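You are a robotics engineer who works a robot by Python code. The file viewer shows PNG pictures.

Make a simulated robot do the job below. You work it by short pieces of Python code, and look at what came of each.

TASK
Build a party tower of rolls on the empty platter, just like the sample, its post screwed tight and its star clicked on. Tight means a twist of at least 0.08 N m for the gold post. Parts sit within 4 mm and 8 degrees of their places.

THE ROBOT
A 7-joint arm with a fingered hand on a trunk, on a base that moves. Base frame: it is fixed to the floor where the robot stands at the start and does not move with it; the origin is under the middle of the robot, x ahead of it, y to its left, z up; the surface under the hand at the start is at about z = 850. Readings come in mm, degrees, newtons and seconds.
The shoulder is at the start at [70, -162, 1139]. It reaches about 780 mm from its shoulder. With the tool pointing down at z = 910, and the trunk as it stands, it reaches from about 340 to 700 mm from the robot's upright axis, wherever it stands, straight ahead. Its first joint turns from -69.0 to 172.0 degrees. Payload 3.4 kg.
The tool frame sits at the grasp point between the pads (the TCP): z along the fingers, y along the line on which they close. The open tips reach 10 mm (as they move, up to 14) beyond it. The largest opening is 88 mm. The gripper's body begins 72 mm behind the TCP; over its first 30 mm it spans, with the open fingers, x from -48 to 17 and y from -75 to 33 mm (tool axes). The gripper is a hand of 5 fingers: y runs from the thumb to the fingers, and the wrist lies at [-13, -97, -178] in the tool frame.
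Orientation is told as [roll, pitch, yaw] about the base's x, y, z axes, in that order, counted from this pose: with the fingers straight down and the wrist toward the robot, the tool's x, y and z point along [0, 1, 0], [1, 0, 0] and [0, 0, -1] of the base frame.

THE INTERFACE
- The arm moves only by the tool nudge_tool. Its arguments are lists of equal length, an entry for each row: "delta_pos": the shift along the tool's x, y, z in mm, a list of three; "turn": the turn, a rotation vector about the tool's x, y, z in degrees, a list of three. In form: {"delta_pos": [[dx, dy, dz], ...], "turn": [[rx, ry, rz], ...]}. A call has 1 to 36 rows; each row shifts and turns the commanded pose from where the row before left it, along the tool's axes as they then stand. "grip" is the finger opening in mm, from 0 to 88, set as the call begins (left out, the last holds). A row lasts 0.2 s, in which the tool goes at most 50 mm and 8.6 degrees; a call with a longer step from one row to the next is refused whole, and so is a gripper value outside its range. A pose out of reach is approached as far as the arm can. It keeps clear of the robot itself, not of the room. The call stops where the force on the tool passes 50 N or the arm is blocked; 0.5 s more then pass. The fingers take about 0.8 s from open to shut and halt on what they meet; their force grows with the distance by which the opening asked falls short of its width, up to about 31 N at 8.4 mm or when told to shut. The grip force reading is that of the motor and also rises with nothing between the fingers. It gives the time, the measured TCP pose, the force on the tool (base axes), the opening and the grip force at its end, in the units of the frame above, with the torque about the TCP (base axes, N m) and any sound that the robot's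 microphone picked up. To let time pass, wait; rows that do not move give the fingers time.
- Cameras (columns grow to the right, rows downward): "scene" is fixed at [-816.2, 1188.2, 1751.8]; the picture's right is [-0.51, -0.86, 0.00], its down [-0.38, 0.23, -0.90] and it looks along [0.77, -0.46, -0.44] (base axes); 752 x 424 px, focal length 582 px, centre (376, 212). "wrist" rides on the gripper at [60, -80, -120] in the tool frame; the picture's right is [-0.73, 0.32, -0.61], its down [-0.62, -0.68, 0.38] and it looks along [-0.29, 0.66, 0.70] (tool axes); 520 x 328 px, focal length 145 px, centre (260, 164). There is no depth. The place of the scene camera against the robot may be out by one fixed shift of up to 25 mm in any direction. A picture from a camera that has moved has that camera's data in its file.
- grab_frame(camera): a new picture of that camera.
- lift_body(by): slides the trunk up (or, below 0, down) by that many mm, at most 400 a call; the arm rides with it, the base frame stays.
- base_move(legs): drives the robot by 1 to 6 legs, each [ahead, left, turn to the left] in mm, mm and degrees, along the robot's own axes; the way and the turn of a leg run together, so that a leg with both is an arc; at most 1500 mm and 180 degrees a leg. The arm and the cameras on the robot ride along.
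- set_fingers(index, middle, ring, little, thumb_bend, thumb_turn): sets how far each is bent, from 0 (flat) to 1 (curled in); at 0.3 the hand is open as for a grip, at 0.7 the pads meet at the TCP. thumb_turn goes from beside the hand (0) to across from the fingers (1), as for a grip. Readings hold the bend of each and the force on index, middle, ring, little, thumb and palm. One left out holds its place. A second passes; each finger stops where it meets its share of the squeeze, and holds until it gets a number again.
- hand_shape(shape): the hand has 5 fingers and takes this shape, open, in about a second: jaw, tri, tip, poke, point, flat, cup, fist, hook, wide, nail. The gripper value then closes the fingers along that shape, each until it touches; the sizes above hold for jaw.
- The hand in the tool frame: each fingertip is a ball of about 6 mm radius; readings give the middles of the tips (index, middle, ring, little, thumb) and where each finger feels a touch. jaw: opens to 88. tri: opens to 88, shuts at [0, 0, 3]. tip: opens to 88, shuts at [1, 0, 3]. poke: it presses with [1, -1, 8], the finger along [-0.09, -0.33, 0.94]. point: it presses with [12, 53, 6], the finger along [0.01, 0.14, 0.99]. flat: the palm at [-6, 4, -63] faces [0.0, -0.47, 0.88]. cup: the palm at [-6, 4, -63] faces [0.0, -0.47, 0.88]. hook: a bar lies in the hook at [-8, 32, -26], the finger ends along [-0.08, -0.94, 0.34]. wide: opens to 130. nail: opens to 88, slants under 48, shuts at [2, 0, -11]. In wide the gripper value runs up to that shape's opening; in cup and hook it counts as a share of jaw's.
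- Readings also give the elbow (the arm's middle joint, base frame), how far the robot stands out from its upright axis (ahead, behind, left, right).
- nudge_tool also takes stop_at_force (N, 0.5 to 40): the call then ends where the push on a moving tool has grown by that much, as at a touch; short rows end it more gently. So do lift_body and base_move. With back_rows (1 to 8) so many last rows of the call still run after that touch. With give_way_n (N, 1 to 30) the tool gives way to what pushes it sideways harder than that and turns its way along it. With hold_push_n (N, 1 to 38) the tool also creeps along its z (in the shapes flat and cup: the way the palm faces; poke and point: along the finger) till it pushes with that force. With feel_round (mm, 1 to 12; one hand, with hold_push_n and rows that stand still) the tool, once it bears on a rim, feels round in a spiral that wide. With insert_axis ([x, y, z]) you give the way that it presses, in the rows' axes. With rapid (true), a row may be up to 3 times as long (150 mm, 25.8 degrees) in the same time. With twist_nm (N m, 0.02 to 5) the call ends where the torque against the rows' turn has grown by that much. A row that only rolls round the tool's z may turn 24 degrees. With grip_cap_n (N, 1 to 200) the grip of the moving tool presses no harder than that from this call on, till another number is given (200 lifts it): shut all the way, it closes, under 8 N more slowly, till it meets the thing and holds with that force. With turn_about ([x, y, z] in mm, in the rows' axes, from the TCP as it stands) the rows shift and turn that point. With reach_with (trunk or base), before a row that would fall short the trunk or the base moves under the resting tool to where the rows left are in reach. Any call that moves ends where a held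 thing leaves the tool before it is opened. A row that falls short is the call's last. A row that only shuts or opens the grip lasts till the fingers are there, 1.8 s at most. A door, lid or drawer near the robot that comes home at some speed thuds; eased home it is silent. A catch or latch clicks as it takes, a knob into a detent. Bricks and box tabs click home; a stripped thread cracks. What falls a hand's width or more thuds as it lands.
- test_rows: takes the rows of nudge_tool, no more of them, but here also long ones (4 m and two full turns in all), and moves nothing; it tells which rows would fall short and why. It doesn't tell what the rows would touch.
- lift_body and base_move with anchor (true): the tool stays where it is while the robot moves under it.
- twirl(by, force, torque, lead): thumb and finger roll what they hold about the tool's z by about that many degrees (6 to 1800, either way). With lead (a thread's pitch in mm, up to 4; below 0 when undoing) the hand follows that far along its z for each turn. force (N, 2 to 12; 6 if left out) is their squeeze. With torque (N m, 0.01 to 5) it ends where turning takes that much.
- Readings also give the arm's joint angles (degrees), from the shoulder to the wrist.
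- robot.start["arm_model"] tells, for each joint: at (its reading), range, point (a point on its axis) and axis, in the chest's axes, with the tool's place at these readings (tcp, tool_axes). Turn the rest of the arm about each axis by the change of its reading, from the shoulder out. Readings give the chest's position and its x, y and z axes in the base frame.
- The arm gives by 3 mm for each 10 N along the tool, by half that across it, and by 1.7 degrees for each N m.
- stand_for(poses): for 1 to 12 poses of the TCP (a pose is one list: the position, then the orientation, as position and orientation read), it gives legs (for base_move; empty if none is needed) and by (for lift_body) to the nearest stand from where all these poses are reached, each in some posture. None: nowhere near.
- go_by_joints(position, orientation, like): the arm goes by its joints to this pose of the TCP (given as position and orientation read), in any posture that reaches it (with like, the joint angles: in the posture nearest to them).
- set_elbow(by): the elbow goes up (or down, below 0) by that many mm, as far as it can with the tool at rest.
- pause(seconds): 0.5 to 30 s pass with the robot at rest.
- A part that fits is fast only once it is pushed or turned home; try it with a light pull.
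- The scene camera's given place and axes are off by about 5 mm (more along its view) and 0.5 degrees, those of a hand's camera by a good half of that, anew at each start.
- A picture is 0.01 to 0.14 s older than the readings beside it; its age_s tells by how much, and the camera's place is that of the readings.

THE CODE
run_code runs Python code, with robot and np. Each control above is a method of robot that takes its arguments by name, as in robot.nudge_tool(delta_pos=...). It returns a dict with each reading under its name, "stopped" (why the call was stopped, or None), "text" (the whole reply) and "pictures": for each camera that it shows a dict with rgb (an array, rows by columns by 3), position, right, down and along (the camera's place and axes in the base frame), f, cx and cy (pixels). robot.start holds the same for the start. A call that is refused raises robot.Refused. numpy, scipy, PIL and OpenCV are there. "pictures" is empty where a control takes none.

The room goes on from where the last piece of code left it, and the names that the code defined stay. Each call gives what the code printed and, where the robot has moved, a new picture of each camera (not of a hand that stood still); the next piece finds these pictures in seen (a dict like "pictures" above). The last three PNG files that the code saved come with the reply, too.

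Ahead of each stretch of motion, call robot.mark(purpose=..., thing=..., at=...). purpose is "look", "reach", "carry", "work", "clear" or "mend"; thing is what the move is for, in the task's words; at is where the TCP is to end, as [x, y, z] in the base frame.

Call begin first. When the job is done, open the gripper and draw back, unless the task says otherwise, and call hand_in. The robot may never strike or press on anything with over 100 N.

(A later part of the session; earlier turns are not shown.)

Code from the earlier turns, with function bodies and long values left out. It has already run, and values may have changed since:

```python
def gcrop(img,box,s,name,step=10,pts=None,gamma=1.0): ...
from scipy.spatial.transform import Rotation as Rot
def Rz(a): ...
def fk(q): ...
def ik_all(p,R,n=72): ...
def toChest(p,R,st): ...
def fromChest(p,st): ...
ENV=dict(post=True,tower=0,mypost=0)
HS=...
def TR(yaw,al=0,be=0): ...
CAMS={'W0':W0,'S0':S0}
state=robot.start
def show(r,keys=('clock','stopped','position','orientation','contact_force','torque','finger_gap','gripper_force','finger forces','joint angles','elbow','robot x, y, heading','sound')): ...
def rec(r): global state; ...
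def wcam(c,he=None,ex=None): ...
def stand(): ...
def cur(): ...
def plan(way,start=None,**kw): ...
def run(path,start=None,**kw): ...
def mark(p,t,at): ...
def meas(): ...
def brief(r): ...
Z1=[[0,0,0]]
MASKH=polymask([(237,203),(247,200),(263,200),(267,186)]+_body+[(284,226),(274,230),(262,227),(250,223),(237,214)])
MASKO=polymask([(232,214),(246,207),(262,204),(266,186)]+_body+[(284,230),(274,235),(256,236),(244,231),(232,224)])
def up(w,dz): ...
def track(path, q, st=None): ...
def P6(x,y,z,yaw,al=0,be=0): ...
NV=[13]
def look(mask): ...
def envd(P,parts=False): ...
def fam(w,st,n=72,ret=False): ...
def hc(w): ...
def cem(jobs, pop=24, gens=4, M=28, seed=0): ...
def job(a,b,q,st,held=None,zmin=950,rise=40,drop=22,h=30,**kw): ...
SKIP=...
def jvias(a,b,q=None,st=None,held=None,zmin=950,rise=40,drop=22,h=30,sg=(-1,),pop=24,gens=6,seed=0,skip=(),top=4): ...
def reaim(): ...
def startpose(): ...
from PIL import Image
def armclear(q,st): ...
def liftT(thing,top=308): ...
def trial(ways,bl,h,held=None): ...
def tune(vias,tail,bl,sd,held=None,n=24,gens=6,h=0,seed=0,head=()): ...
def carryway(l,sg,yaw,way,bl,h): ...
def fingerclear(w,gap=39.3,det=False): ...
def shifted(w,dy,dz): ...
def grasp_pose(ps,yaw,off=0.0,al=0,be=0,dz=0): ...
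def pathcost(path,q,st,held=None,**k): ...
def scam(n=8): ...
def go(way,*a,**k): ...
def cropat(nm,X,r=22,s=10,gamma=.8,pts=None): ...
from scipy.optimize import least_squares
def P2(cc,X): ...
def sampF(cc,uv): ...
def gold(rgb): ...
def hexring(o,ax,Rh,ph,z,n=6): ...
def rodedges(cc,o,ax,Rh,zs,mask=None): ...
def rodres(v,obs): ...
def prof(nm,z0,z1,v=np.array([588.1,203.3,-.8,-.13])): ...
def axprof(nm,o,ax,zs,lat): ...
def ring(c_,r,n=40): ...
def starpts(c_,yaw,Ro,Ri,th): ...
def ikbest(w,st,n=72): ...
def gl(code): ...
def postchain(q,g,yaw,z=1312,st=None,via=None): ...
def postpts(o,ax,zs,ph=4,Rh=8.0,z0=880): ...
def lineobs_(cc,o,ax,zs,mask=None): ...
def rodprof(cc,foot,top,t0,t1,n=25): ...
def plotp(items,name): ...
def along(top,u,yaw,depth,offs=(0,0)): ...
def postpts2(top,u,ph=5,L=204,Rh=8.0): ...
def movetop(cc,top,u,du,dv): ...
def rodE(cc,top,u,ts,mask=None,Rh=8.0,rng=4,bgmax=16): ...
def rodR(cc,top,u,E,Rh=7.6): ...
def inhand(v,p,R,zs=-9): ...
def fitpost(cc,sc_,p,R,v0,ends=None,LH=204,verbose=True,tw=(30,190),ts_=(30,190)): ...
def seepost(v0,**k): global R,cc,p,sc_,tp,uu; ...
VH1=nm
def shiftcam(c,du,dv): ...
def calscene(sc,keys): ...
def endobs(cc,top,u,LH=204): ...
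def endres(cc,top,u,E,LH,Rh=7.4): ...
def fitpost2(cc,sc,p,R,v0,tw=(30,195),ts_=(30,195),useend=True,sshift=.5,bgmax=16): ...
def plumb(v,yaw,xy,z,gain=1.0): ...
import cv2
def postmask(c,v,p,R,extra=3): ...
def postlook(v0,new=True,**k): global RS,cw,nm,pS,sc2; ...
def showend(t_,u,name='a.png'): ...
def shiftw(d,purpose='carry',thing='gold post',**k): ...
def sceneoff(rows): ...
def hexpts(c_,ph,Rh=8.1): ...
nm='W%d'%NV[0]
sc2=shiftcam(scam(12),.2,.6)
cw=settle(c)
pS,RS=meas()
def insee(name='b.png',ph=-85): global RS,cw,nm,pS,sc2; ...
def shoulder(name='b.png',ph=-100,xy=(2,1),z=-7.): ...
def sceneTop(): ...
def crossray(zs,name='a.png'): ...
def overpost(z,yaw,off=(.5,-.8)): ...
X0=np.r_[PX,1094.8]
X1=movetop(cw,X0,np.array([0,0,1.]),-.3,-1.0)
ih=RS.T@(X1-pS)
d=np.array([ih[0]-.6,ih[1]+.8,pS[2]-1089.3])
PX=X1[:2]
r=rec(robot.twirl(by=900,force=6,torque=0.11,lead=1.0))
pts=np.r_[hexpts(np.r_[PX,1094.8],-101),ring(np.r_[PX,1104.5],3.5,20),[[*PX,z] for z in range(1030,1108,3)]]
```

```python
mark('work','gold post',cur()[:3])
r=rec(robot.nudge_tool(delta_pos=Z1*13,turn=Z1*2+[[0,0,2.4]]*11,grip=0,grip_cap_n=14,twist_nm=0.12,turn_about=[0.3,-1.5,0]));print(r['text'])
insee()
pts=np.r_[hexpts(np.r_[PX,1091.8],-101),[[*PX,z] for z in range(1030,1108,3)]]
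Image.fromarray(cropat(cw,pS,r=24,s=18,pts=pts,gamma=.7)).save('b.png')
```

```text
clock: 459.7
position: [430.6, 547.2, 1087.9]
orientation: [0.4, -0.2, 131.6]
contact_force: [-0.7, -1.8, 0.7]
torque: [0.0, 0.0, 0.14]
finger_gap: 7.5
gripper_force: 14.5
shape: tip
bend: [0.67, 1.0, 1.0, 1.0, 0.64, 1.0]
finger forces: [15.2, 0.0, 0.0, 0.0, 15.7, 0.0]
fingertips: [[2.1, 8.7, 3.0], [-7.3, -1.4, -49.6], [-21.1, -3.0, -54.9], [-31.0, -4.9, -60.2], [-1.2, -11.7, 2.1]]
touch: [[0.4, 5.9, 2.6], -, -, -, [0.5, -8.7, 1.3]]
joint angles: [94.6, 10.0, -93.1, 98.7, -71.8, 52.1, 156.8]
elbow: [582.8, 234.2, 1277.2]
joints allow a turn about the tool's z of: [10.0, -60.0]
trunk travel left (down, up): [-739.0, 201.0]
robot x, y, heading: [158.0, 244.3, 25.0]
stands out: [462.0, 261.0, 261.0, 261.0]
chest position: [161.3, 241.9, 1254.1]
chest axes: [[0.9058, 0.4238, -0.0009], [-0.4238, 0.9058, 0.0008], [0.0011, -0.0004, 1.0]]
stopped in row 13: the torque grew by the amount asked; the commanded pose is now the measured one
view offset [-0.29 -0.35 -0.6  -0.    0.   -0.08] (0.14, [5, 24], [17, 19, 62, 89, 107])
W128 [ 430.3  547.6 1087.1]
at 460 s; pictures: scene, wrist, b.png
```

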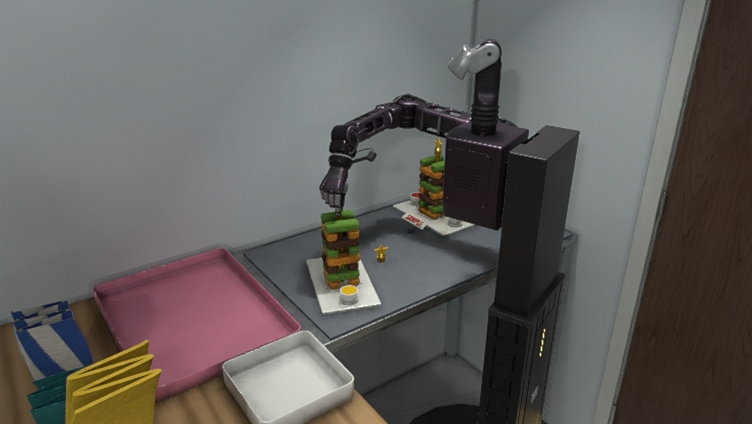

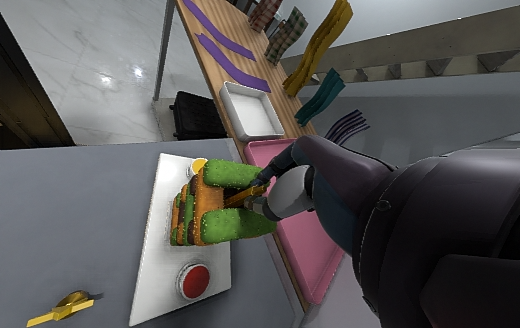

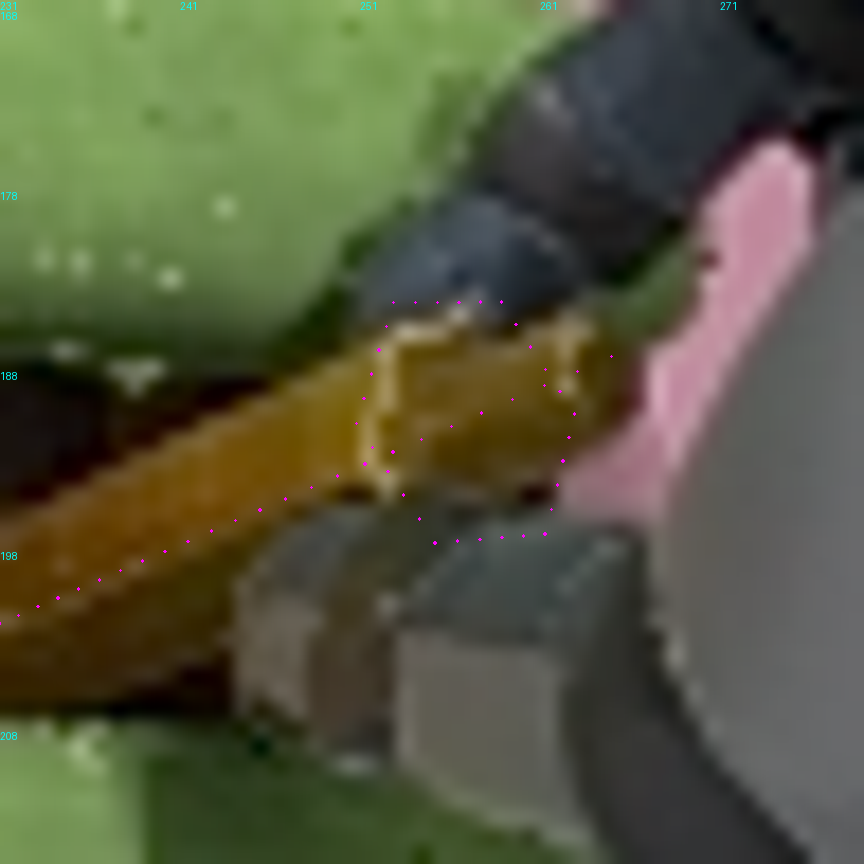

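```python
tz=[]
for i in range(3):
    r=rec(robot.pause(seconds=.5));tz.append(r['torque']);print(r['torque'],r.get('mean force'),r.get('sound'),r['orientation'])
print(np.mean(tz,0))
```

```text
[-0.02, 0.01, 0.14] [0.13, -0.7, 0.24] None [0.4, -0.2, 131.6]
[-0.01, -0.02, 0.12] [-0.06, -0.54, 0.14] None [0.4, -0.2, 131.6]
[-0.03, -0.01, 0.12] [0.02, -0.91, 0.27] None [0.4, -0.2, 131.6]
[-0.02       -0.00666667  0.12666667]
at 461 s; pictures: scene, wrist
```

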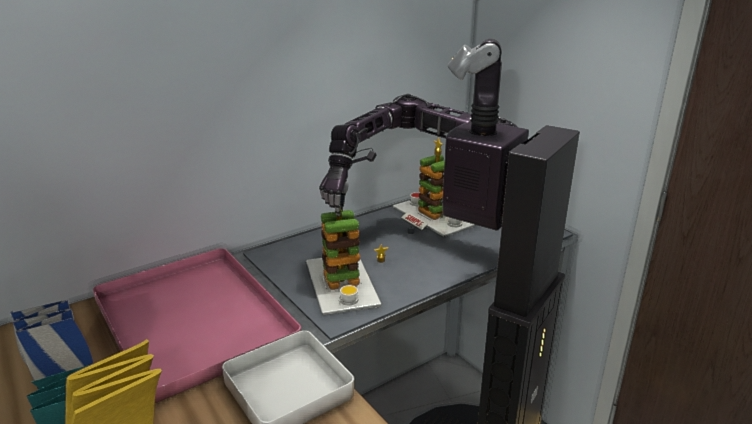

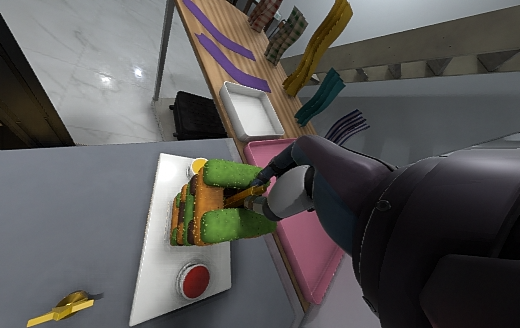

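```python
mark('clear','gold post',cur()[:3])
r=rec(robot.nudge_tool(delta_pos=Z1,turn=Z1,grip=28));show(r);print(r['fingertips'])
insee();VREL=nm
def starmesh(v):
    x,y,z0,yaw,hc_,Ro,Ri,th,rc,hcap,hcone=v
    a=np.radians(90+36*np.arange(10));rr=np.where(np.arange(10)%2==0,Ro,Ri);u=np.array([np.cos(np.radians(yaw)),np.sin(np.radians(yaw)),0]);n=np.array([-u[1],u[0],0]);c_=np.array([x,y,z0+hc_])
    V=c_+np.outer(rr*np.cos(a),u)+np.outer(rr*np.sin(a),[0,0,1]);parts=[]
    for i in range(0,10,2):
        T=np.array([V[i],V[i-1],V[i+1],c_]);parts.append(np.r_[T+n*th/2,T-n*th/2])
    parts.append(np.r_[ring([x,y,z0],rc,32),ring([x,y,z0+hcap],rc,32),ring([x,y,z0+hcap+hcone],2.5,12)]);return parts
def render(cam,parts,box,ss=6):
    u0,v0,u1,v1=box;m=np.zeros(((v1-v0)*ss,(u1-u0)*ss),np.uint8)
    for P in parts:
        uv=(P2(cam,P)-[u0,v0]+.5)*ss-.5;cv2.fillConvexPoly(m,cv2.convexHull((uv*16).round().astype(np.int32)),255,cv2.LINE_AA,4)
    m=cv2.resize(m.astype(np.float32)/255,(u1-u0,v1-v0),interpolation=cv2.INTER_AREA);return cv2.GaussianBlur(m,(0,0),.8)
def goldmap(cam,box):
    u0,v0,u1,v1=box;F=cam['F'][v0:v1,u0:u1];g_=((F[...,0]+F[...,1])/2-F[...,2])/(F.max(2)+12);return cv2.GaussianBlur(np.clip((g_+.04)/.3,0,1).astype(np.float32),(0,0),.6)
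def starbox(cam,v,pad=5):
    uv=P2(cam,np.concatenate(starmesh(v)));H_,W_=cam['F'].shape[:2];return (max(0,int(uv[:,0].min())-pad),max(0,int(uv[:,1].min())-pad),min(W_,int(uv[:,0].max())+pad),min(H_,int(uv[:,1].max())+pad))
def fitstar(cams,v0,free,sd=None,shifts=.6):
    v0=np.array(v0,float);B=[starbox(c_,v0) for c_ in cams];M=[goldmap(c_,b) for c_,b in zip(cams,B)];nf=len(free)
    def f(x):
        v=v0.copy();v[free]+=x[:nf]-100;P=starmesh(v);out=[]
        for i,(c_,b,m) in enumerate(zip(cams,B,M)):
            d=x[nf+2*i:nf+2*i+2]-100;out+=[(render(shiftcam(c_,*d),P,b)-m).ravel()*2,d/shifts]
        return np.concatenate(out)
    s=least_squares(f,np.full(nf+2*len(cams),100.),diff_step=2e-3,loss='soft_l1',f_scale=.5,max_nfev=25);v=v0.copy();v[free]+=s.x[:nf]-100
    print(v.round(1),(s.x[nf:]-100).round(1),round(s.cost,1));return v
def staredges(v):
    return np.r_[starpts(np.array([v[0],v[1],v[2]+v[4]]),v[3],v[5],v[6],v[7]),ring([v[0],v[1],v[2]],v[8],24),ring([v[0],v[1],v[2]+v[9]],v[8],24)]
ST0=np.array([479,384,860.7,76,33.5,24,10.3,5,11.5,14,7])
scams=[wcam(CAMS[k]) for k in('W124','W127',VREL,VH1,'W86','W88','W72')]+[sc2]
ST=fitstar(scams,ST0,[0,1,3]);ST=fitstar(scams,ST,[0,1,3,4,5,6,7,8,9])
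ims=[cropat(c_,[ST[0],ST[1],890],r=r_,s=int(150/r_),pts=staredges(ST)) for c_,r_ in zip(scams,(30,30,37,15,25,25,25,15))]
ims=[np.array(Image.fromarray(i).resize((300,300))) for i in ims];Image.fromarray(np.vstack([np.hstack(ims[:4]),np.hstack(ims[4:])])).save('a.png')
```

```text
clock: 462.8 | stopped: None | position: [430.7, 547.6, 1087.8] | orientation: [0.3, -0.2, 131.3] | contact_force: [0.2, -0.5, 1.0] | torque: [-0.03, 0.0, -0.02] | finger_gap: 28.8 | gripper_force: 0.0 | finger forces: [0.1, 0.0, 0.0, 0.1, 0.0, 0.0] | joint angles: [94.7, 10.1, -93.2, 98.8, -72.0, 51.9, 157.2] | elbow: [582.8, 234.2, 1277.2] | robot x, y, heading: [158.1, 244.3, 25.0]
[[0.2, 20.5, 2.6], [-7.1, -3.2, -39.8], [-21.7, -6.7, -47.0], [-31.4, -5.9, -54.2], [0.1, -21.2, 2.5]]
view offset [ 0.4  -0.16 -1.12 -0.04  0.03 -0.01] (0.18, [7, 24], [16, 22, 66, 88, 105])
W129 [ 430.6  547.9 1087.1]
[484.6 378.8 860.7  74.5  33.5  24.   10.3   5.   11.5  14.    7. ] [ 6.3 -2.8  6.3 -2.6  5.8 -5.2  2.3 -2.3 -0.6 -2.9  0.1 -3.7  0.7 -3.3 -1.3 -0.2] 348.2
[481.3 383.8 860.7  77.7  33.9  24.6  12.1   7.5  12.2  17.3   7. ] [-0.5 -0.1 -0.6  0.2 -0.5  0.6 -0.4 -0.3 -0.2  0.2  0.5 -0.4 -0.3 -0.2 -0.5 -0.9] 69.6
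at 463 s; pictures: scene, wrist, a.png
```

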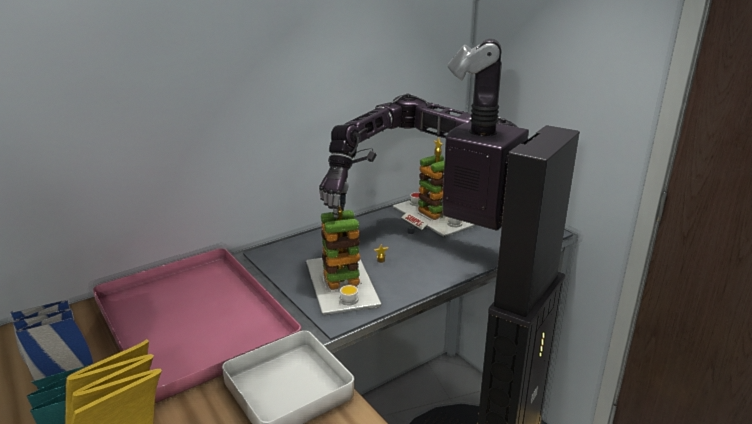

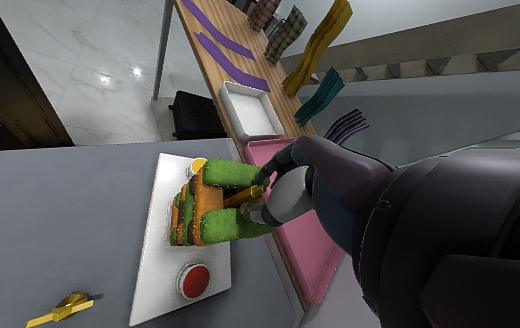

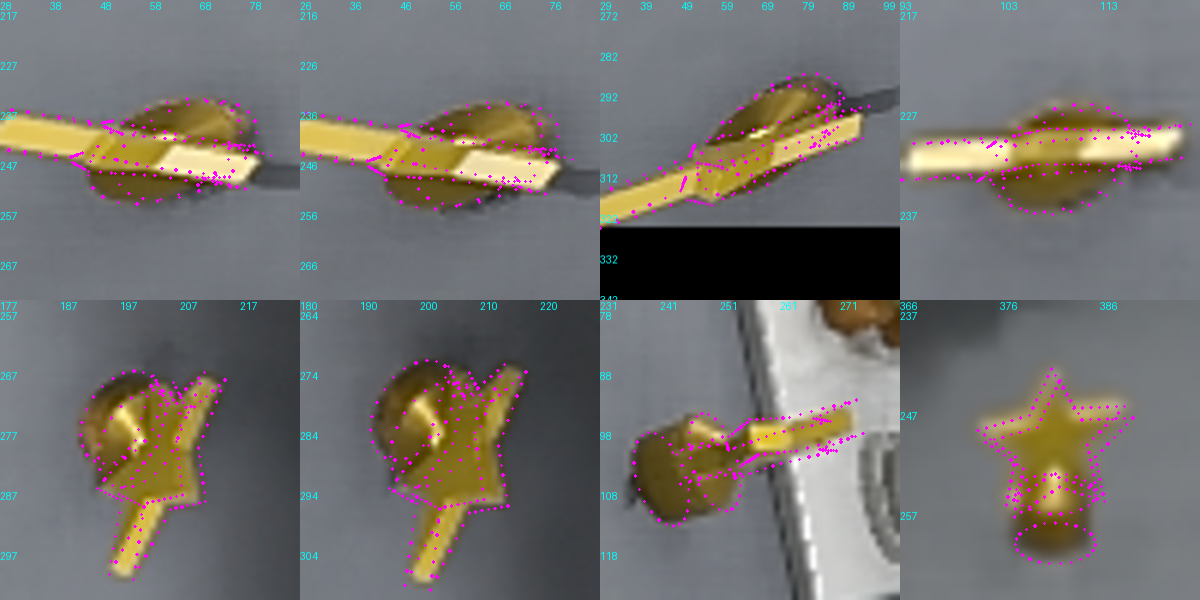

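```python
ST[7]=5;ST[8]=11.3;ST[6]=10.5;ST[9]=15
ENV['mypost']=1104;ENV['star']=False;print(ENV,SKIP)
st=stand();q=np.array(state['joint angles']);c0=cur();hi_=(*st[:3],308)
HSTAR=np.array([[0,0,30,13],[0,0,10,13],[18,0,-3,7],[-18,0,-3,7.]])
for yaw in(167.7,-12.3):
    g=P6(ST[0],ST[1],898.5,yaw);print(yaw,int(hc(g)),[(z,int(ikbest(g,(*st[:3],z))[0])) for z in(114,200,308)])
    r1=cem([job(c0,g,q,st,zmin=960,h=45,rise=45)],pop=60,gens=6)[0];print(' reach %.0f pen %.0f'%r1[1:3],r1[3].round(0))
    for py in(74,):
        pl_=P6(*PX,1130,py)
        for lift in(0,194):
            r2=cem([job(up(g,lift),pl_,r1[3],(*st[:3],st[3]+lift),HSTAR,zmin=1000,h=35,rise=10 if lift else 40)],pop=80,gens=7)[0];print('  lift',lift,'carry %.0f pen %.0f'%r2[1:3],r2[3].round(0))
print([(z,[(y,int(fam(P6(*PX,1140,y),(*st[:3],z)))) for y in(74,)]) for z in(114,200,308)])
pc,Rc=toChest(np.r_[ST[:2],898.5],TR(167.7),st);qq,e,m,wr=ik_all(pc,Rc,72);ok=(m>8);print([(qq[i].round(0).astype(int).tolist(),int(m[i])) for i in np.where(ok)[0]][::2])
```

```text
{'post': False, 'tower': np.float64(1072.6427980772419), 'mypost': 1104, 'star': False} ['hand-tower', 'hand-cupY', 'hand-cupR']
167.7 57 [(114, 27), (200, 28), (308, 27)]
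 reach 13 pen 1 [  75.   28. -106.   98.  -67.   61.   95.]
  lift 0 carry 48 pen 31 [ 156.  -18. -138.  117.    4.   -3.  170.]
  lift 194 carry 32 pen 19 [ 116.  -23. -146.  111.   17.  -33.  142.]
-12.3 19 [(114, 3), (200, 2), (308, 12)]
 reach 56 pen 38 [  97.   -7. -138.  120.   62.  -81.  172.]
  lift 0 carry 45 pen 27 [ 146.   -9. -130.  117.   75.  -15.   92.]
  lift 194 carry 26 pen 15 [ 103.   -8. -132.  111.   32.  -42.  108.]
[(114, [(74, 27)]), (200, [(74, 26)]), (308, [(74, 25)])]
[([95, 18, -135, 98, -37, 42, 76], 11), ([89, 22, -126, 98, -49, 47, 84], 20), ([82, 26, -116, 98, -59, 54, 90], 27), ([75, 28, -106, 98, -67, 61, 95], 20), ([67, 29, -95, 98, -74, 69, 98], 12), ([95, 18, -135, 98, 143, -42, -104], 11), ([89, 22, -126, 98, 131, -47, -96], 20), ([82, 26, -116, 98, 121, -54, -90], 27), ([75, 28, -106, 98, 113, -61, -85], 20), ([67, 29, -95, 98, 106, -69, -82], 12)]
at 463 s; pictures: none, as the robot has not moved
```

```python
g=P6(ST[0],ST[1],898.5,167.7);pl_=P6(*PX,1160,74);qp=np.array([75,28,-106,98,-67,61,95.]);qp=track([g],qp,st)[-1][:7]
for lift in(0,100,194):
    s2=(*st[:3],st[3]+lift)
    try:
        out=jvias(up(g,lift),pl_,q=qp,st=s2,held=HSTAR,zmin=1000,rise=10 if lift else 60,h=30,sg=(-1,),pop=30,gens=7)
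        print(lift,type(out),len(out));o_=out[0] if isinstance(out,list) else out
        print([ (np.round(x,0).tolist() if hasattr(x,'shape') or isinstance(x,(list,float)) else x) for x in o_])
    except Exception as e: print(lift,repr(e))
```

```text
0 <class 'list'> 4
[67.0, 28.0, 34.0, [156.0, -18.0, -138.0, 117.0, 7.0, -3.0, 167.0], [[481.0, 384.0, 1000.0, 168.0, 0.0, 0.0], [458.0, 376.0, 1046.0, 157.0, -13.0, -3.0], [444.0, 395.0, 1099.0, 143.0, -26.0, -4.0], [448.0, 428.0, 1153.0, 128.0, -36.0, -3.0], [469.0, 465.0, 1194.0, 113.0, -42.0, 1.0], [494.0, 501.0, 1217.0, 98.0, -42.0, 6.0], [507.0, 532.0, 1218.0, 85.0, -34.0, 8.0], [489.0, 550.0, 1202.0, 75.0, -19.0, 6.0], [430.0, 546.0, 1182.0, 74.0, 0.0, 0.0]]]
100 <class 'list'> 4
[43.0, 16.0, 17.0, [131.0, -16.0, -136.0, 117.0, 33.0, -25.0, 129.0], [[481.0, 384.0, 1008.0, 168.0, 0.0, 0.0], [469.0, 421.0, 1056.0, 146.0, -22.0, -21.0], [510.0, 438.0, 1100.0, 119.0, -34.0, -27.0], [548.0, 439.0, 1123.0, 101.0, -36.0, -23.0], [557.0, 446.0, 1134.0, 93.0, -32.0, -16.0], [537.0, 468.0, 1148.0, 90.0, -26.0, -7.0], [496.0, 499.0, 1166.0, 90.0, -19.0, 1.0], [451.0, 526.0, 1180.0, 86.0, -9.0, 5.0], [430.0, 546.0, 1182.0, 74.0, 0.0, 0.0]]]
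194 <class 'list'> 4
[38.0, 14.0, 15.0, [107.0, -13.0, -137.0, 111.0, 28.0, -38.0, 118.0], [[481.0, 384.0, 1102.0, 168.0, 0.0, 0.0], [438.0, 438.0, 1132.0, 151.0, -21.0, -13.0], [445.0, 481.0, 1164.0, 130.0, -34.0, -15.0], [470.0, 507.0, 1177.0, 111.0, -38.0, -11.0], [491.0, 519.0, 1174.0, 98.0, -34.0, -5.0], [494.0, 525.0, 1166.0, 89.0, -26.0, 0.0], [482.0, 531.0, 1163.0, 82.0, -16.0, 3.0], [459.0, 538.0, 1168.0, 78.0, -7.0, 3.0], [430.0, 546.0, 1182.0, 74.0, 0.0, 0.0]]]
at 463 s; pictures: none, as the robot has not moved
```

```python
s2=(*st[:3],308);pl_=P6(*PX,1172,74);sc,qB=fam(pl_,s2,ret=True);print(sc,qB.round(0))
def jpathinfo(q0,q1,st_):
    for s in np.linspace(0,1,11):
        qq=q0*(1-s)+q1*s;p_,R_,_,_=fk(qq);pw=fromChest(p_,st_);Rw=Rz(st_[2])@R_;S_=np.r_[HS,HSTAR];D=envd(S_[:,:3]@Rw.T+pw,True)
        print(pw.round(0),'tilt %.0f'%np.degrees(np.arccos(-Rw[2,2])),{k:int((v_-S_[:,3]).min()) for k,v_ in D.items() if (v_-S_[:,3]).min()<90},int(armclear(qq,st_)))
jpathinfo(qp,qB,s2)
```

```text
25.037634820041234 [  96.    2. -116.  114.   43.  -53.   86.]
code208:6: RuntimeWarning: invalid value encountered in arccos
  print(pw.round(0),'tilt %.0f'%np.degrees(np.arccos(-Rw[2,2])),{k:int((v_-S_[:,3]).min()) for k,v_ in D.items() if (v_-S_[:,3]).min()<90},int(armclear(qq,st_)))
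[ 481.  384. 1091.] tilt nan {'tower': 85} 176
[ 446.  433. 1120.] tilt 11 {'tower': 45, 'mypost': 81} 174
[ 419.  478. 1153.] tilt 20 {'tower': 42, 'mypost': 45} 172
[ 402.  516. 1184.] tilt 27 {'tower': 71, 'mypost': 47} 171
[ 393.  549. 1208.] tilt 31 {'mypost': 75} 171
[ 391.  575. 1223.] tilt 33 {} 172
[ 395.  592. 1227.] tilt 31 {} 174
[ 402.  599. 1221.] tilt 27 {} 177
[ 411.  595. 1207.] tilt 20 {'mypost': 77} 180
[ 420.  577. 1189.] tilt 11 {'tower': 73, 'mypost': 48} 185
[ 430.  546. 1172.] tilt nan {'tower': 56, 'mypost': 24} 191
at 463 s; pictures: none, as the robot has not moved
```

```python
c0=cur();gS=P6(ST[0],ST[1],899.2,167.7)
way=[up(c0,46),P6(478,396,1125,160),up(gS,110),up(gS,44)]
path=plan(way,vmax=38,blend=[18,70,40]);print(np.array(path).round(0)[:9]);pathcost(path,np.array(state['joint angles']),stand(),verbose=True)
SKIP.append('hand-mypost')
r=go(way,'reach','star',vmax=38,blend=[18,70,40]);assert not r['stopped']
r=rec(robot.hand_shape(shape='tri'));brief(r);print(state['joint angles'])
look(MASKO);VS1='W%d'%NV[0];cc=wcam(CAMS[VS1])
ST1=fitstar([cc],ST+[0,0,0,0,0,0,1,1.5,.6,0,0],[0,1,3],shifts=.05);ST1[6:9]=ST[6:9]
Image.fromarray(cropat(cc,[ST[0],ST[1],890],r=26,s=16,pts=staredges(ST1))).save('a.png')
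```

```text
[[ 431.  548. 1104.  131.   -0.    0.]
 [ 433.  541. 1130.  133.   -0.    0.]
 [ 444.  506. 1131.  139.   -0.    0.]
 [ 455.  471. 1129.  146.   -0.    0.]
 [ 465.  436. 1124.  153.   -0.    0.]
 [ 475.  406. 1106.  159.   -0.    0.]
 [ 479.  391. 1074.  163.   -0.    0.]
 [ 481.  387. 1037.  166.    0.    0.]
 [ 481.  384. 1000.  167.    0.    0.]]
len 10.0 pen 37.8 min margin 5 [ 73.  31. -94. 103. -70.  70. 102.] {'tower': 45, 'mypost': 20} arm 9
 12 rows err 0 margin 5 (j6 row 6) step 8 end [ 73.  31. -94. 103. -70.  70. 102.] {'hand-mypost': (20, 0), 'arm-sstar': (9, 11)}
clock: 465.6 | stopped: None | position: [482.0, 383.6, 942.3] | orientation: [0.0, 0.1, 167.9] | contact_force: [0.3, 0.5, 0.3] | finger_gap: 28.8 | gripper_force: 0.1 | finger forces: [0.0, 0.1, 0.0, 0.1, 0.0, 0.0]
  joints differ [80.6, 29.8, -103.8, 102.9, -64.5, 63.5, 98.7]
clock: 466.5 | stopped: None | position: [481.4, 383.6, 942.7] | orientation: [-0.1, 0.1, 167.8] | contact_force: [-1.0, 0.0, 0.5] | finger_gap: 85.0 | gripper_force: 0.1 | finger forces: [0.0, 0.0, 0.0, 0.0, 0.1, 0.1]
[80.6, 29.9, -103.8, 103.0, -64.5, 63.4, 98.8]
[481.6 383.2 860.7  76.   33.9  24.6  11.5   6.5  11.9  15.    7. ] [0. 0.] 8.5
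at 467 s; pictures: scene, wrist, a.png
```

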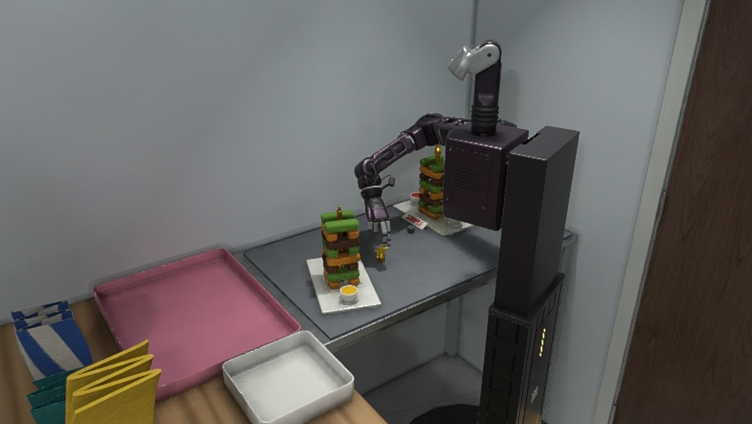

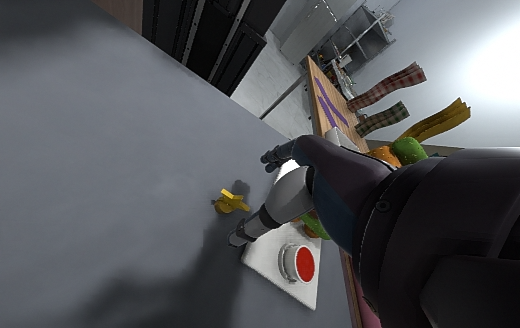

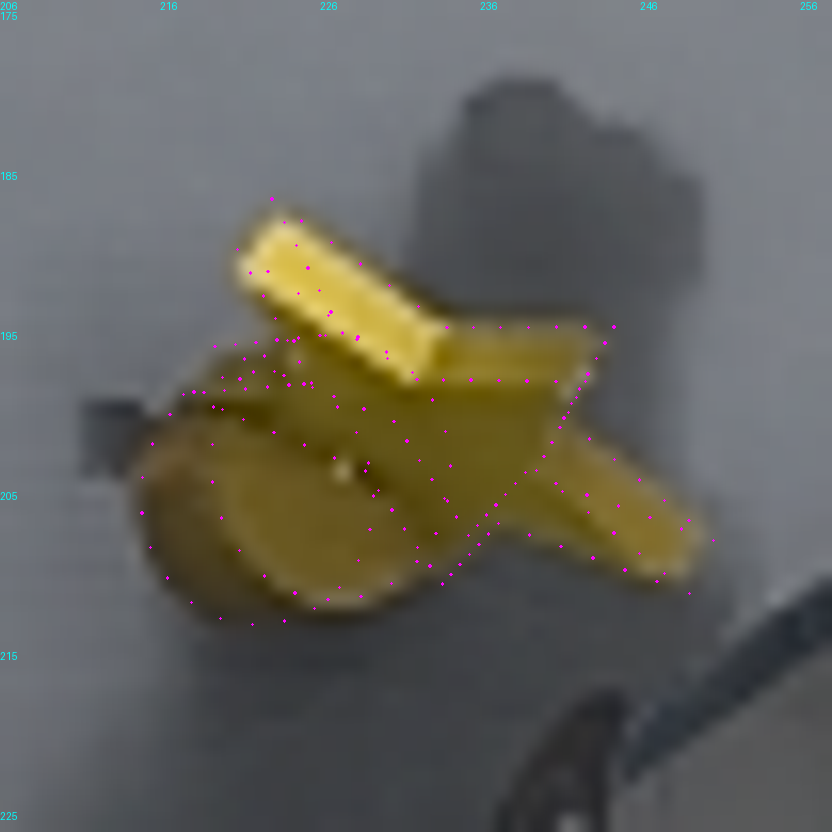

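```python
q=np.array(state['joint angles']);st=stand();print(st,state['elbow'],armclear(q,st))
gS=P6(ST1[0],ST1[1],899.2,166.5)
T=track([up(gS,20),gS],q,st);print(T[-1].round(0),armclear(T[-1,:7],st))
def elb(q,st_): return fromChest(fk(q)[2][3],st_).round(0)
print(elb(q,st),elb(T[-1,:7],st))
for dzt in(60,120):
    s2=(*st[:3],st[3]+dzt);T=track([up(cur(),dzt),up(gS,44),gS],q,s2);print(dzt,T[-1].round(0),armclear(T[-1,:7],s2),elb(T[-1,:7],s2))
sc_=scam(6);s0=CAMS['S0']
Image.fromarray(np.hstack([np.array(Image.fromarray(x_['rgb'][125:215,400:470]).resize((560,720),Image.LANCZOS)) for x_ in(s0,sc_)])).save('a.png')
```

```text
(161.7, 242.1, np.float64(25.07365759446042), 112.90000000000009) [597.4, 122.0, 1197.4] 26.07898198617616
[  76.   29. -106.   99.  -67.   60.   96.    0.] 18.31590934057887
[ 599.  126. 1199.] [ 593.  129. 1174.]
60 [  69.   26. -108.   90.  -69.   58.   90.    0.] 43.198596767151926 [ 582.  140. 1199.]
120 [  62.   22. -108.   78.  -69.   56.   82.    0.] 74.86483077278974 [ 563.  155. 1223.]
at 467 s; pictures: a.png
```

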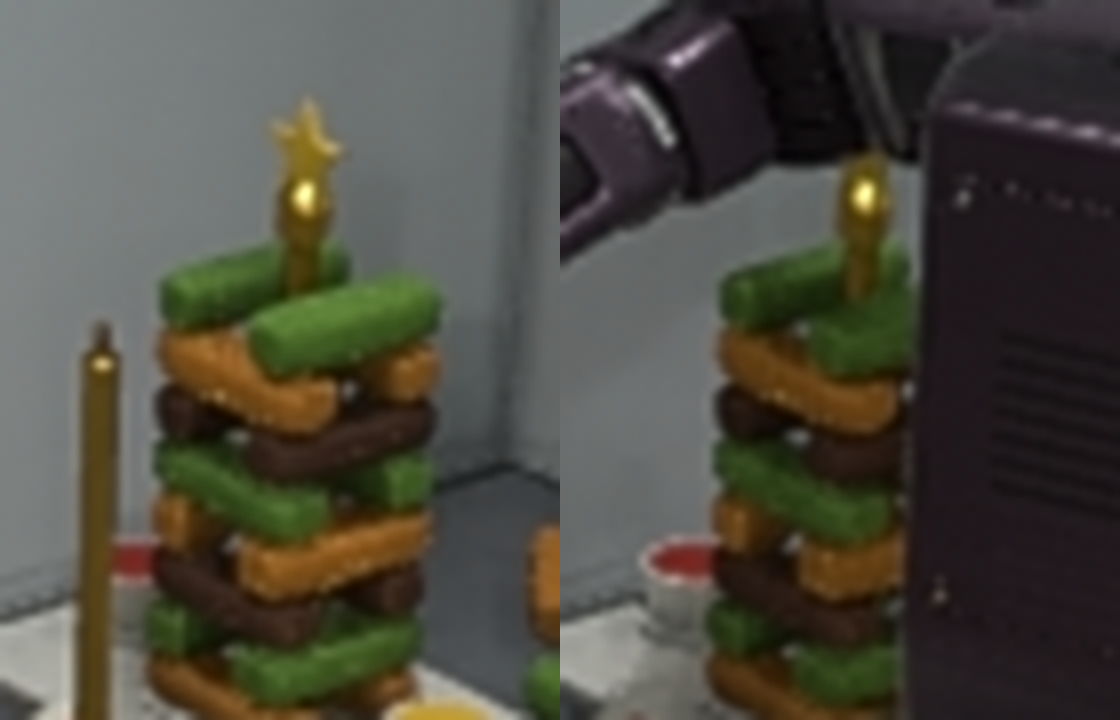

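```python
mark('reach','star',cur()[:3])
r=rec(robot.lift_body(by=100.,anchor=True));brief(r);print(state['joint angles'],state['elbow'],stand(),armclear(np.array(state['joint angles']),stand()))
look(MASKO);cc=wcam(CAMS['W%d'%NV[0]])
ST2=fitstar([cc],ST1+[0,0,0,0,0,0,1,1.5,.6,0,0],[0,1,3],shifts=.05);ST2[6:9]=ST[6:9]
xy=(ST1[:2]+ST2[:2])/2;gS=P6(xy[0],xy[1],899.2,166.5);gS[:2]-=(TR(166.5)@np.array([0,-.8,0]))[:2]
r=go([up(gS,28),gS],'reach','star',vmax=14,blend=6,grip=20,minclear=10,test=False);print(r['fingertips'])
look(MASKH);VS2='W%d'%NV[0];cc=wcam(CAMS[VS2]);p,R=CAMS[VS2]['tcp'];print(R.T@(np.r_[ST2[:2],894.6]-p))
Image.fromarray(cropat(cc,[ST[0],ST[1],890],r=28,s=15,pts=staredges(ST2))).save('a.png')
```

```text
clock: 468.6 | stopped: None | position: [482.1, 381.8, 942.3] | orientation: [-0.1, -0.1, 167.8] | contact_force: [-0.2, 0.4, 0.7] | finger_gap: 87.4 | gripper_force: 0.1 | finger forces: [0.1, 0.1, 0.0, 0.1, 0.0, 0.1]
[69.6, 25.3, -108.2, 89.9, -68.6, 58.0, 88.7] [580.4, 143.8, 1241.8] (161.7, 240.8, np.float64(25.06846793841635), 214.20000000000005) 72.79696795555343
[482.1 382.5 860.7  76.3  33.9  24.6  11.5   6.5  11.9  15.    7. ] [ 0. -0.] 7.7
 6 rows err 0 margin 23 (j6 row 0) step 2 end [  64.   23. -109.   82.  -69.   56.   84.] {}
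clock: 470.3 | stopped: None | position: [482.3, 384.2, 900.4] | orientation: [-0.2, -0.2, 166.5] | contact_force: [-0.5, 0.3, -0.4] | finger_gap: 18.4 | gripper_force: 0.1 | finger forces: [0.0, 0.0, 0.0, 0.0, 0.0, 0.1]
[[6.8, 11.4, 3.4], [-8.2, 12.9, 2.1], [-20.6, -5.8, -48.6], [-32.3, -7.1, -52.6], [1.3, -12.0, 1.0]]
[ 1.35239661 -0.94443048  5.81676523]
at 470 s; pictures: scene, wrist, a.png
```

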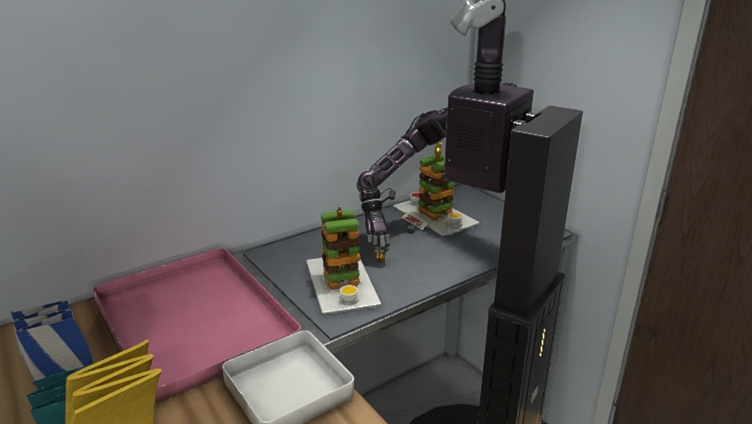

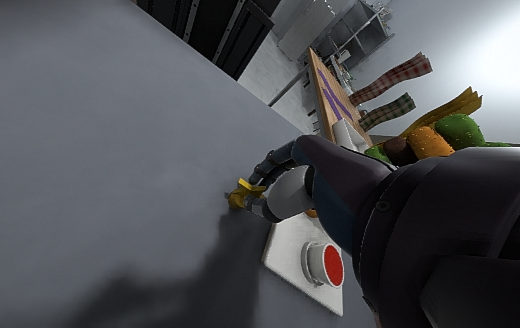

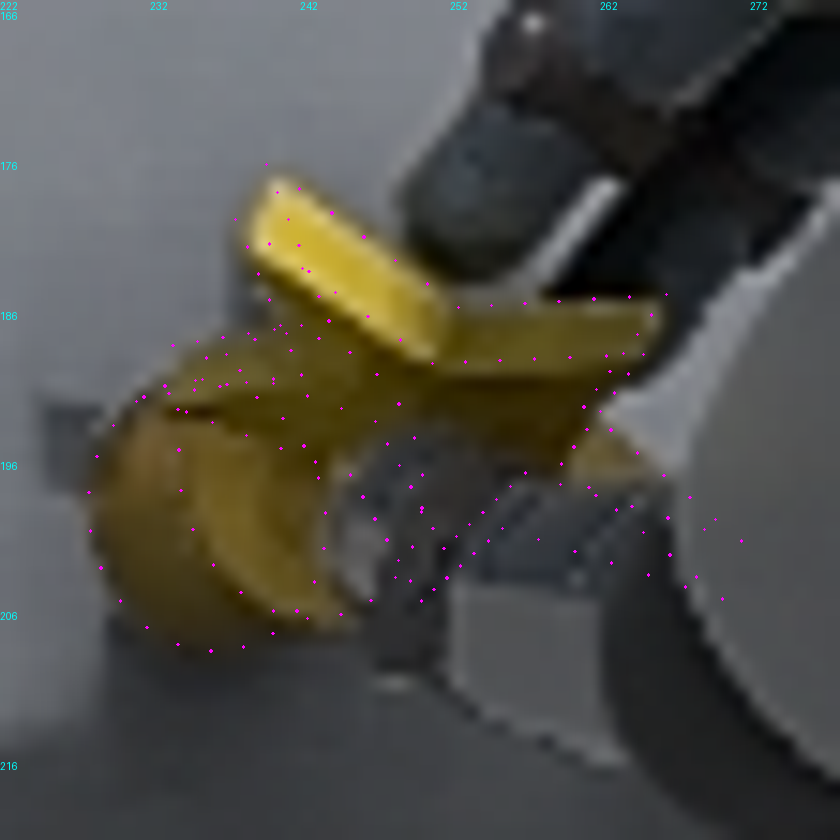

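```python
p,R=meas();mark('reach','star',p)
r=rec(robot.nudge_tool(delta_pos=[[.8,0,.6]]+Z1*6,turn=Z1*7,grip=0,grip_cap_n=7));brief(r);print(r['fingertips'],r.get('touch'))
look(MASKH);VS3='W%d'%NV[0];cc=wcam(CAMS[VS3]);p,R=CAMS[VS3]['tcp']
Image.fromarray(cropat(cc,[ST[0],ST[1],890],r=28,s=15,pts=staredges(ST2))).save('a.png')
```

```text
clock: 472.7 | stopped: None | position: [482.2, 383.4, 901.0] | orientation: [-0.2, -0.2, 166.5] | contact_force: [-0.2, -0.9, 1.0] | finger_gap: 0.1 | gripper_force: 6.8 | finger forces: [5.2, 2.7, 0.0, 0.0, 8.0, 0.0]
[[7.1, 4.8, 3.9], [-7.9, 5.7, 3.1], [-20.8, -6.3, -54.1], [-31.4, -4.6, -58.6], [-0.9, -8.9, 3.1]] [[5.0, -0.4, 3.9], [-7.8, 2.4, 3.0], None, None, [0.3, -4.7, 2.5]]
at 473 s; pictures: scene, wrist, a.png
```

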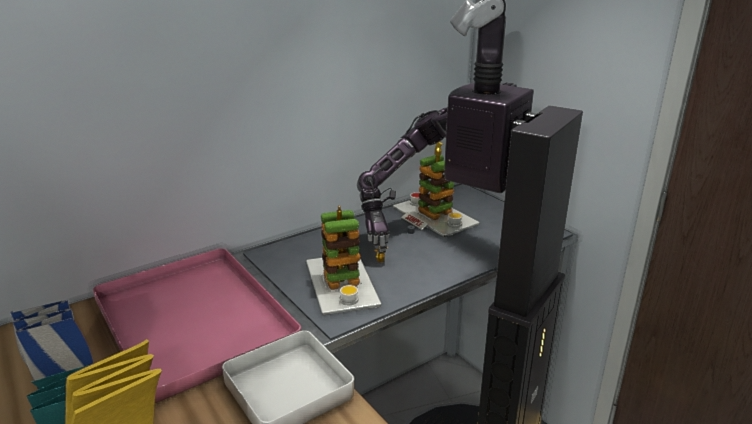

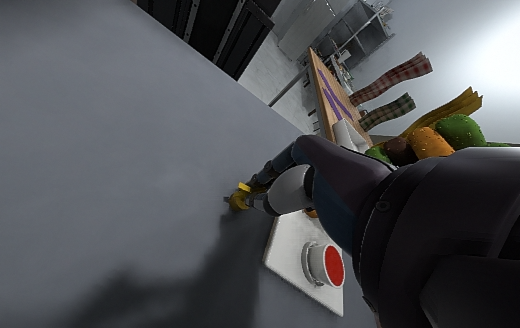

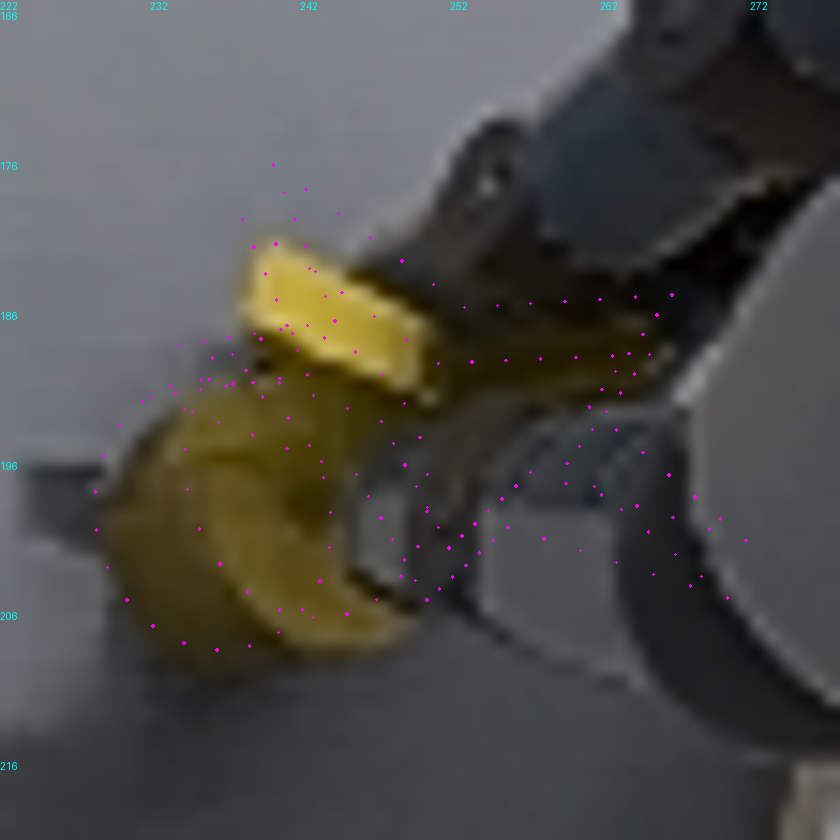

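```python
c0=cur();st=stand();q=np.array(state['joint angles']);top_=P6(c0[0],c0[1]+8,1125,150)
path=plan([up(c0,60),top_],vmax=36,blend=[30]);T=track(path,q,st);print(T[-1].round(0),T[:,5].max())
pl_=P6(*PX,1170,70);sc,qB=fam(pl_,st,ret=True);print(sc,qB.round(0))
jpathinfo(T[-1,:7],qB,st)
pathcost(path,q,st,HSTAR,verbose=True)
```

```text
[  91.   35. -101.  113.  -62.   57.  121.    0.] 57.63574795876636
25.35057949603899 [ 112.    2. -111.  118.   60.  -53.   87.]
[ 482.  391. 1125.] tilt nan {'tower': 88} 153
[ 442.  433. 1158.] tilt 12 {'tower': 66, 'mypost': 87} 166
[ 411.  471. 1192.] tilt 23 {'tower': 82, 'mypost': 74} 167
[ 392.  507. 1223.] tilt 31 {} 167
[ 383.  539. 1245.] tilt 36 {} 169
[ 382.  566. 1257.] tilt 38 {} 172
[ 388.  587. 1255.] tilt 36 {} 176
[ 397.  597. 1242.] tilt 31 {} 182
[ 408.  595. 1220.] tilt 24 {} 190
[ 420.  578. 1194.] tilt 13 {'tower': 78, 'mypost': 53} 198
[ 430.  546. 1170.] tilt nan {'tower': 54, 'mypost': 22} 208
len 5.9 pen 0.0 min margin 23 [  91.   35. -101.  113.  -62.   57.  121.] {'tower': 56} arm 66
at 473 s; pictures: none, as the robot has not moved
```

```python
r=go([up(c0,60),top_],'carry','star',vmax=36,blend=[30]) if False else None
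path=plan([up(c0,60),top_],vmax=36,blend=[30]);p0,R0c=startpose() if False else (None,None)
rw=run.__code__.co_varnames;print(rw)
_nt=robot.nudge_tool
mark('carry','star',top_[:3])
r=run(path,grip=0,grip_cap_n=13);brief(r);print(r['fingertips'],r.get('touch'),state['joint angles'])
look(MASKH);VS4='W%d'%NV[0];cc=wcam(CAMS[VS4]);p,R=CAMS[VS4]['tcp']
gcrop(cc['rgb'],(220,168,276,220),16,'a.png',gamma=.7)
sc_=scam(10);Image.fromarray(cropat(sc_,p-[0,0,12],r=16,s=20)).save('b.png')
```

```text
('path', 'start', 'kw', 'p', 'R', 'dp', 'tr', 'r', 'i')
clock: 475.0 | stopped: None | position: [480.8, 391.5, 1123.5] | orientation: [0.4, 0.2, 150.0] | contact_force: [-0.1, -0.2, -0.4] | finger_gap: 1.4 | gripper_force: 12.8 | finger forces: [7.5, 5.9, 0.1, 0.1, 13.4, 0.0]
[[7.8, 6.4, 3.7], [-7.9, 5.7, 3.1], [-22.0, -5.0, -54.4], [-31.4, -4.6, -58.6], [1.3, -7.6, 2.2]] [[7.6, 2.9, 2.8], [-8.7, 2.0, 3.0], None, None, [1.3, -3.3, 2.0]] [89.7, 35.1, -100.8, 112.9, -63.1, 57.3, 121.4]
at 475 s; pictures: scene, wrist, a.png, b.png
```

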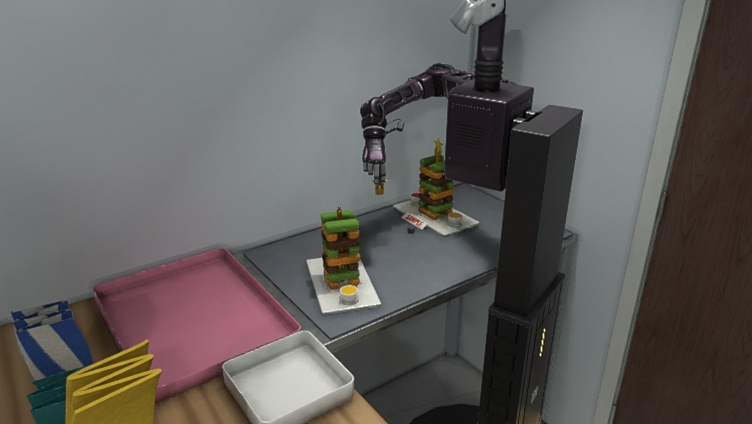

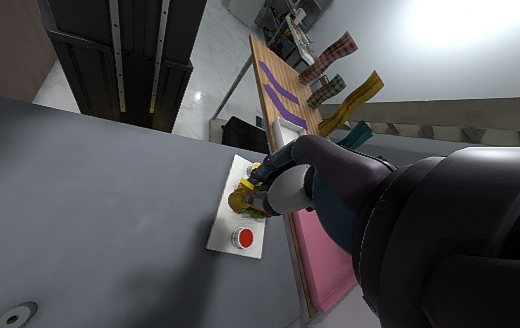

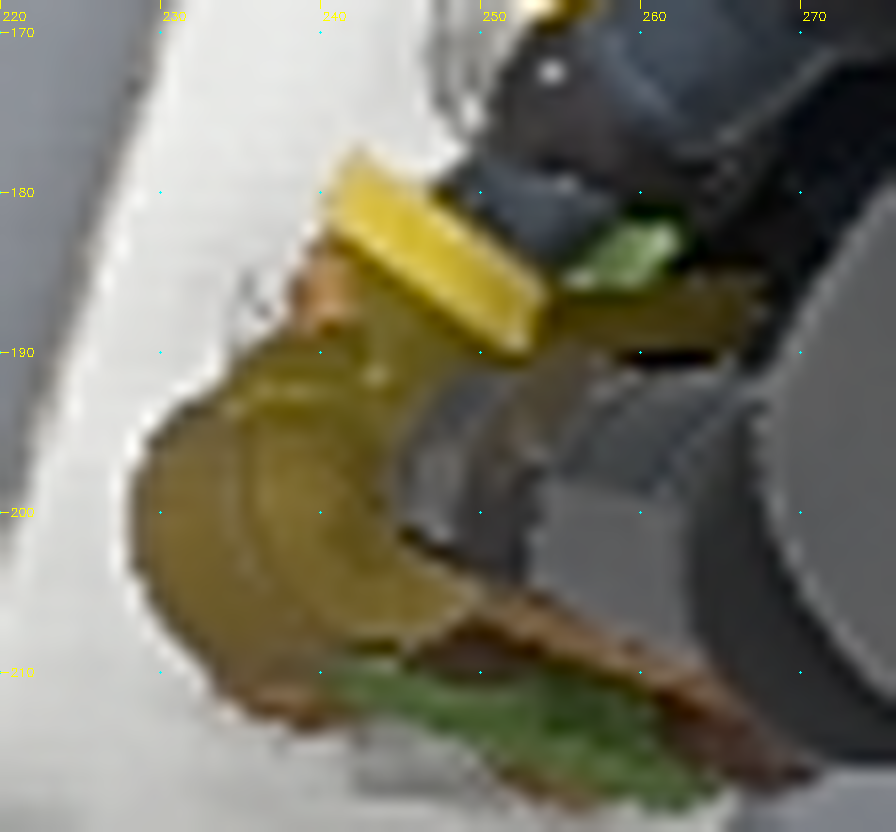

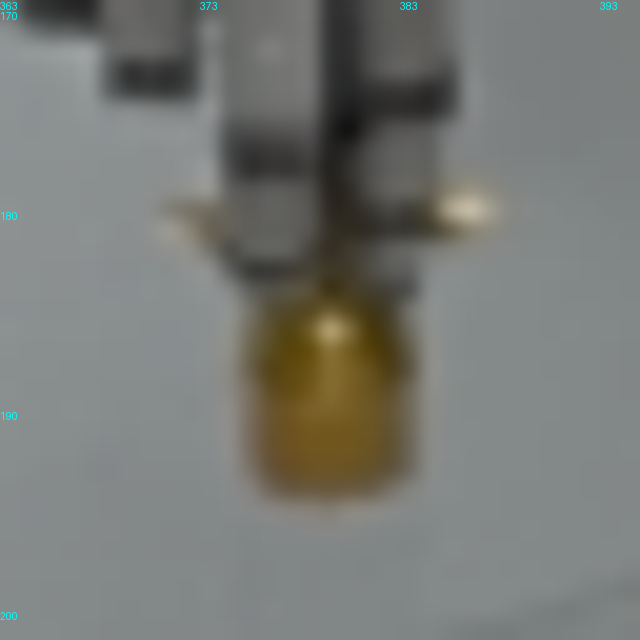

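```python
SD=dict(hc=33.9,Ro=24.2,Ri=10.0,th=5.0,rc=11.3,hcap=15.)
def starlocal():
    v_=[0,0,0,0,SD['hc'],SD['Ro'],SD['Ri'],SD['th'],SD['rc'],SD['hcap'],7];return staredges(np.array(v_,float))
def starpose(h,p,R):
    # h: centre in the tool frame (3) and a small turn (3, degrees); the star's up is the tool's -z, its plate along the tool's x
    Rs=R@Rot.from_rotvec(h[3:],degrees=True).as_matrix()@np.diag([1.,-1,-1]);c_=p+R@h[:3];return c_-Rs@np.array([0,0,SD['hc']]),Rs
def staroverlay(cam,h,p,R,name,r=28,s=15,extra=None):
    b,Rs=starpose(h,p,R);pts=starlocal()@Rs.T+b
    if extra is not None: pts=np.r_[pts,extra]
    im=cropat(cam,p+R@np.array([0,0,10.]),r=r,s=s,pts=pts,gamma=.7)
    if name: Image.fromarray(im).save(name)
    return im
p2,R2=CAMS[VS2]['tcp'];c2=wcam(CAMS[VS2]);h2=np.r_[R2.T@(np.r_[ST2[:2],894.6]-p2),0,0,0]
hS=np.array([0.3,-.6,5.8,0,0,0.])
Image.fromarray(np.hstack([staroverlay(c2,h2,p2,R2,None,r=24,s=14),staroverlay(cc,hS,p,R,None,r=24,s=14)])).save('a.png')
```

```text
at 475 s; pictures: a.png
```

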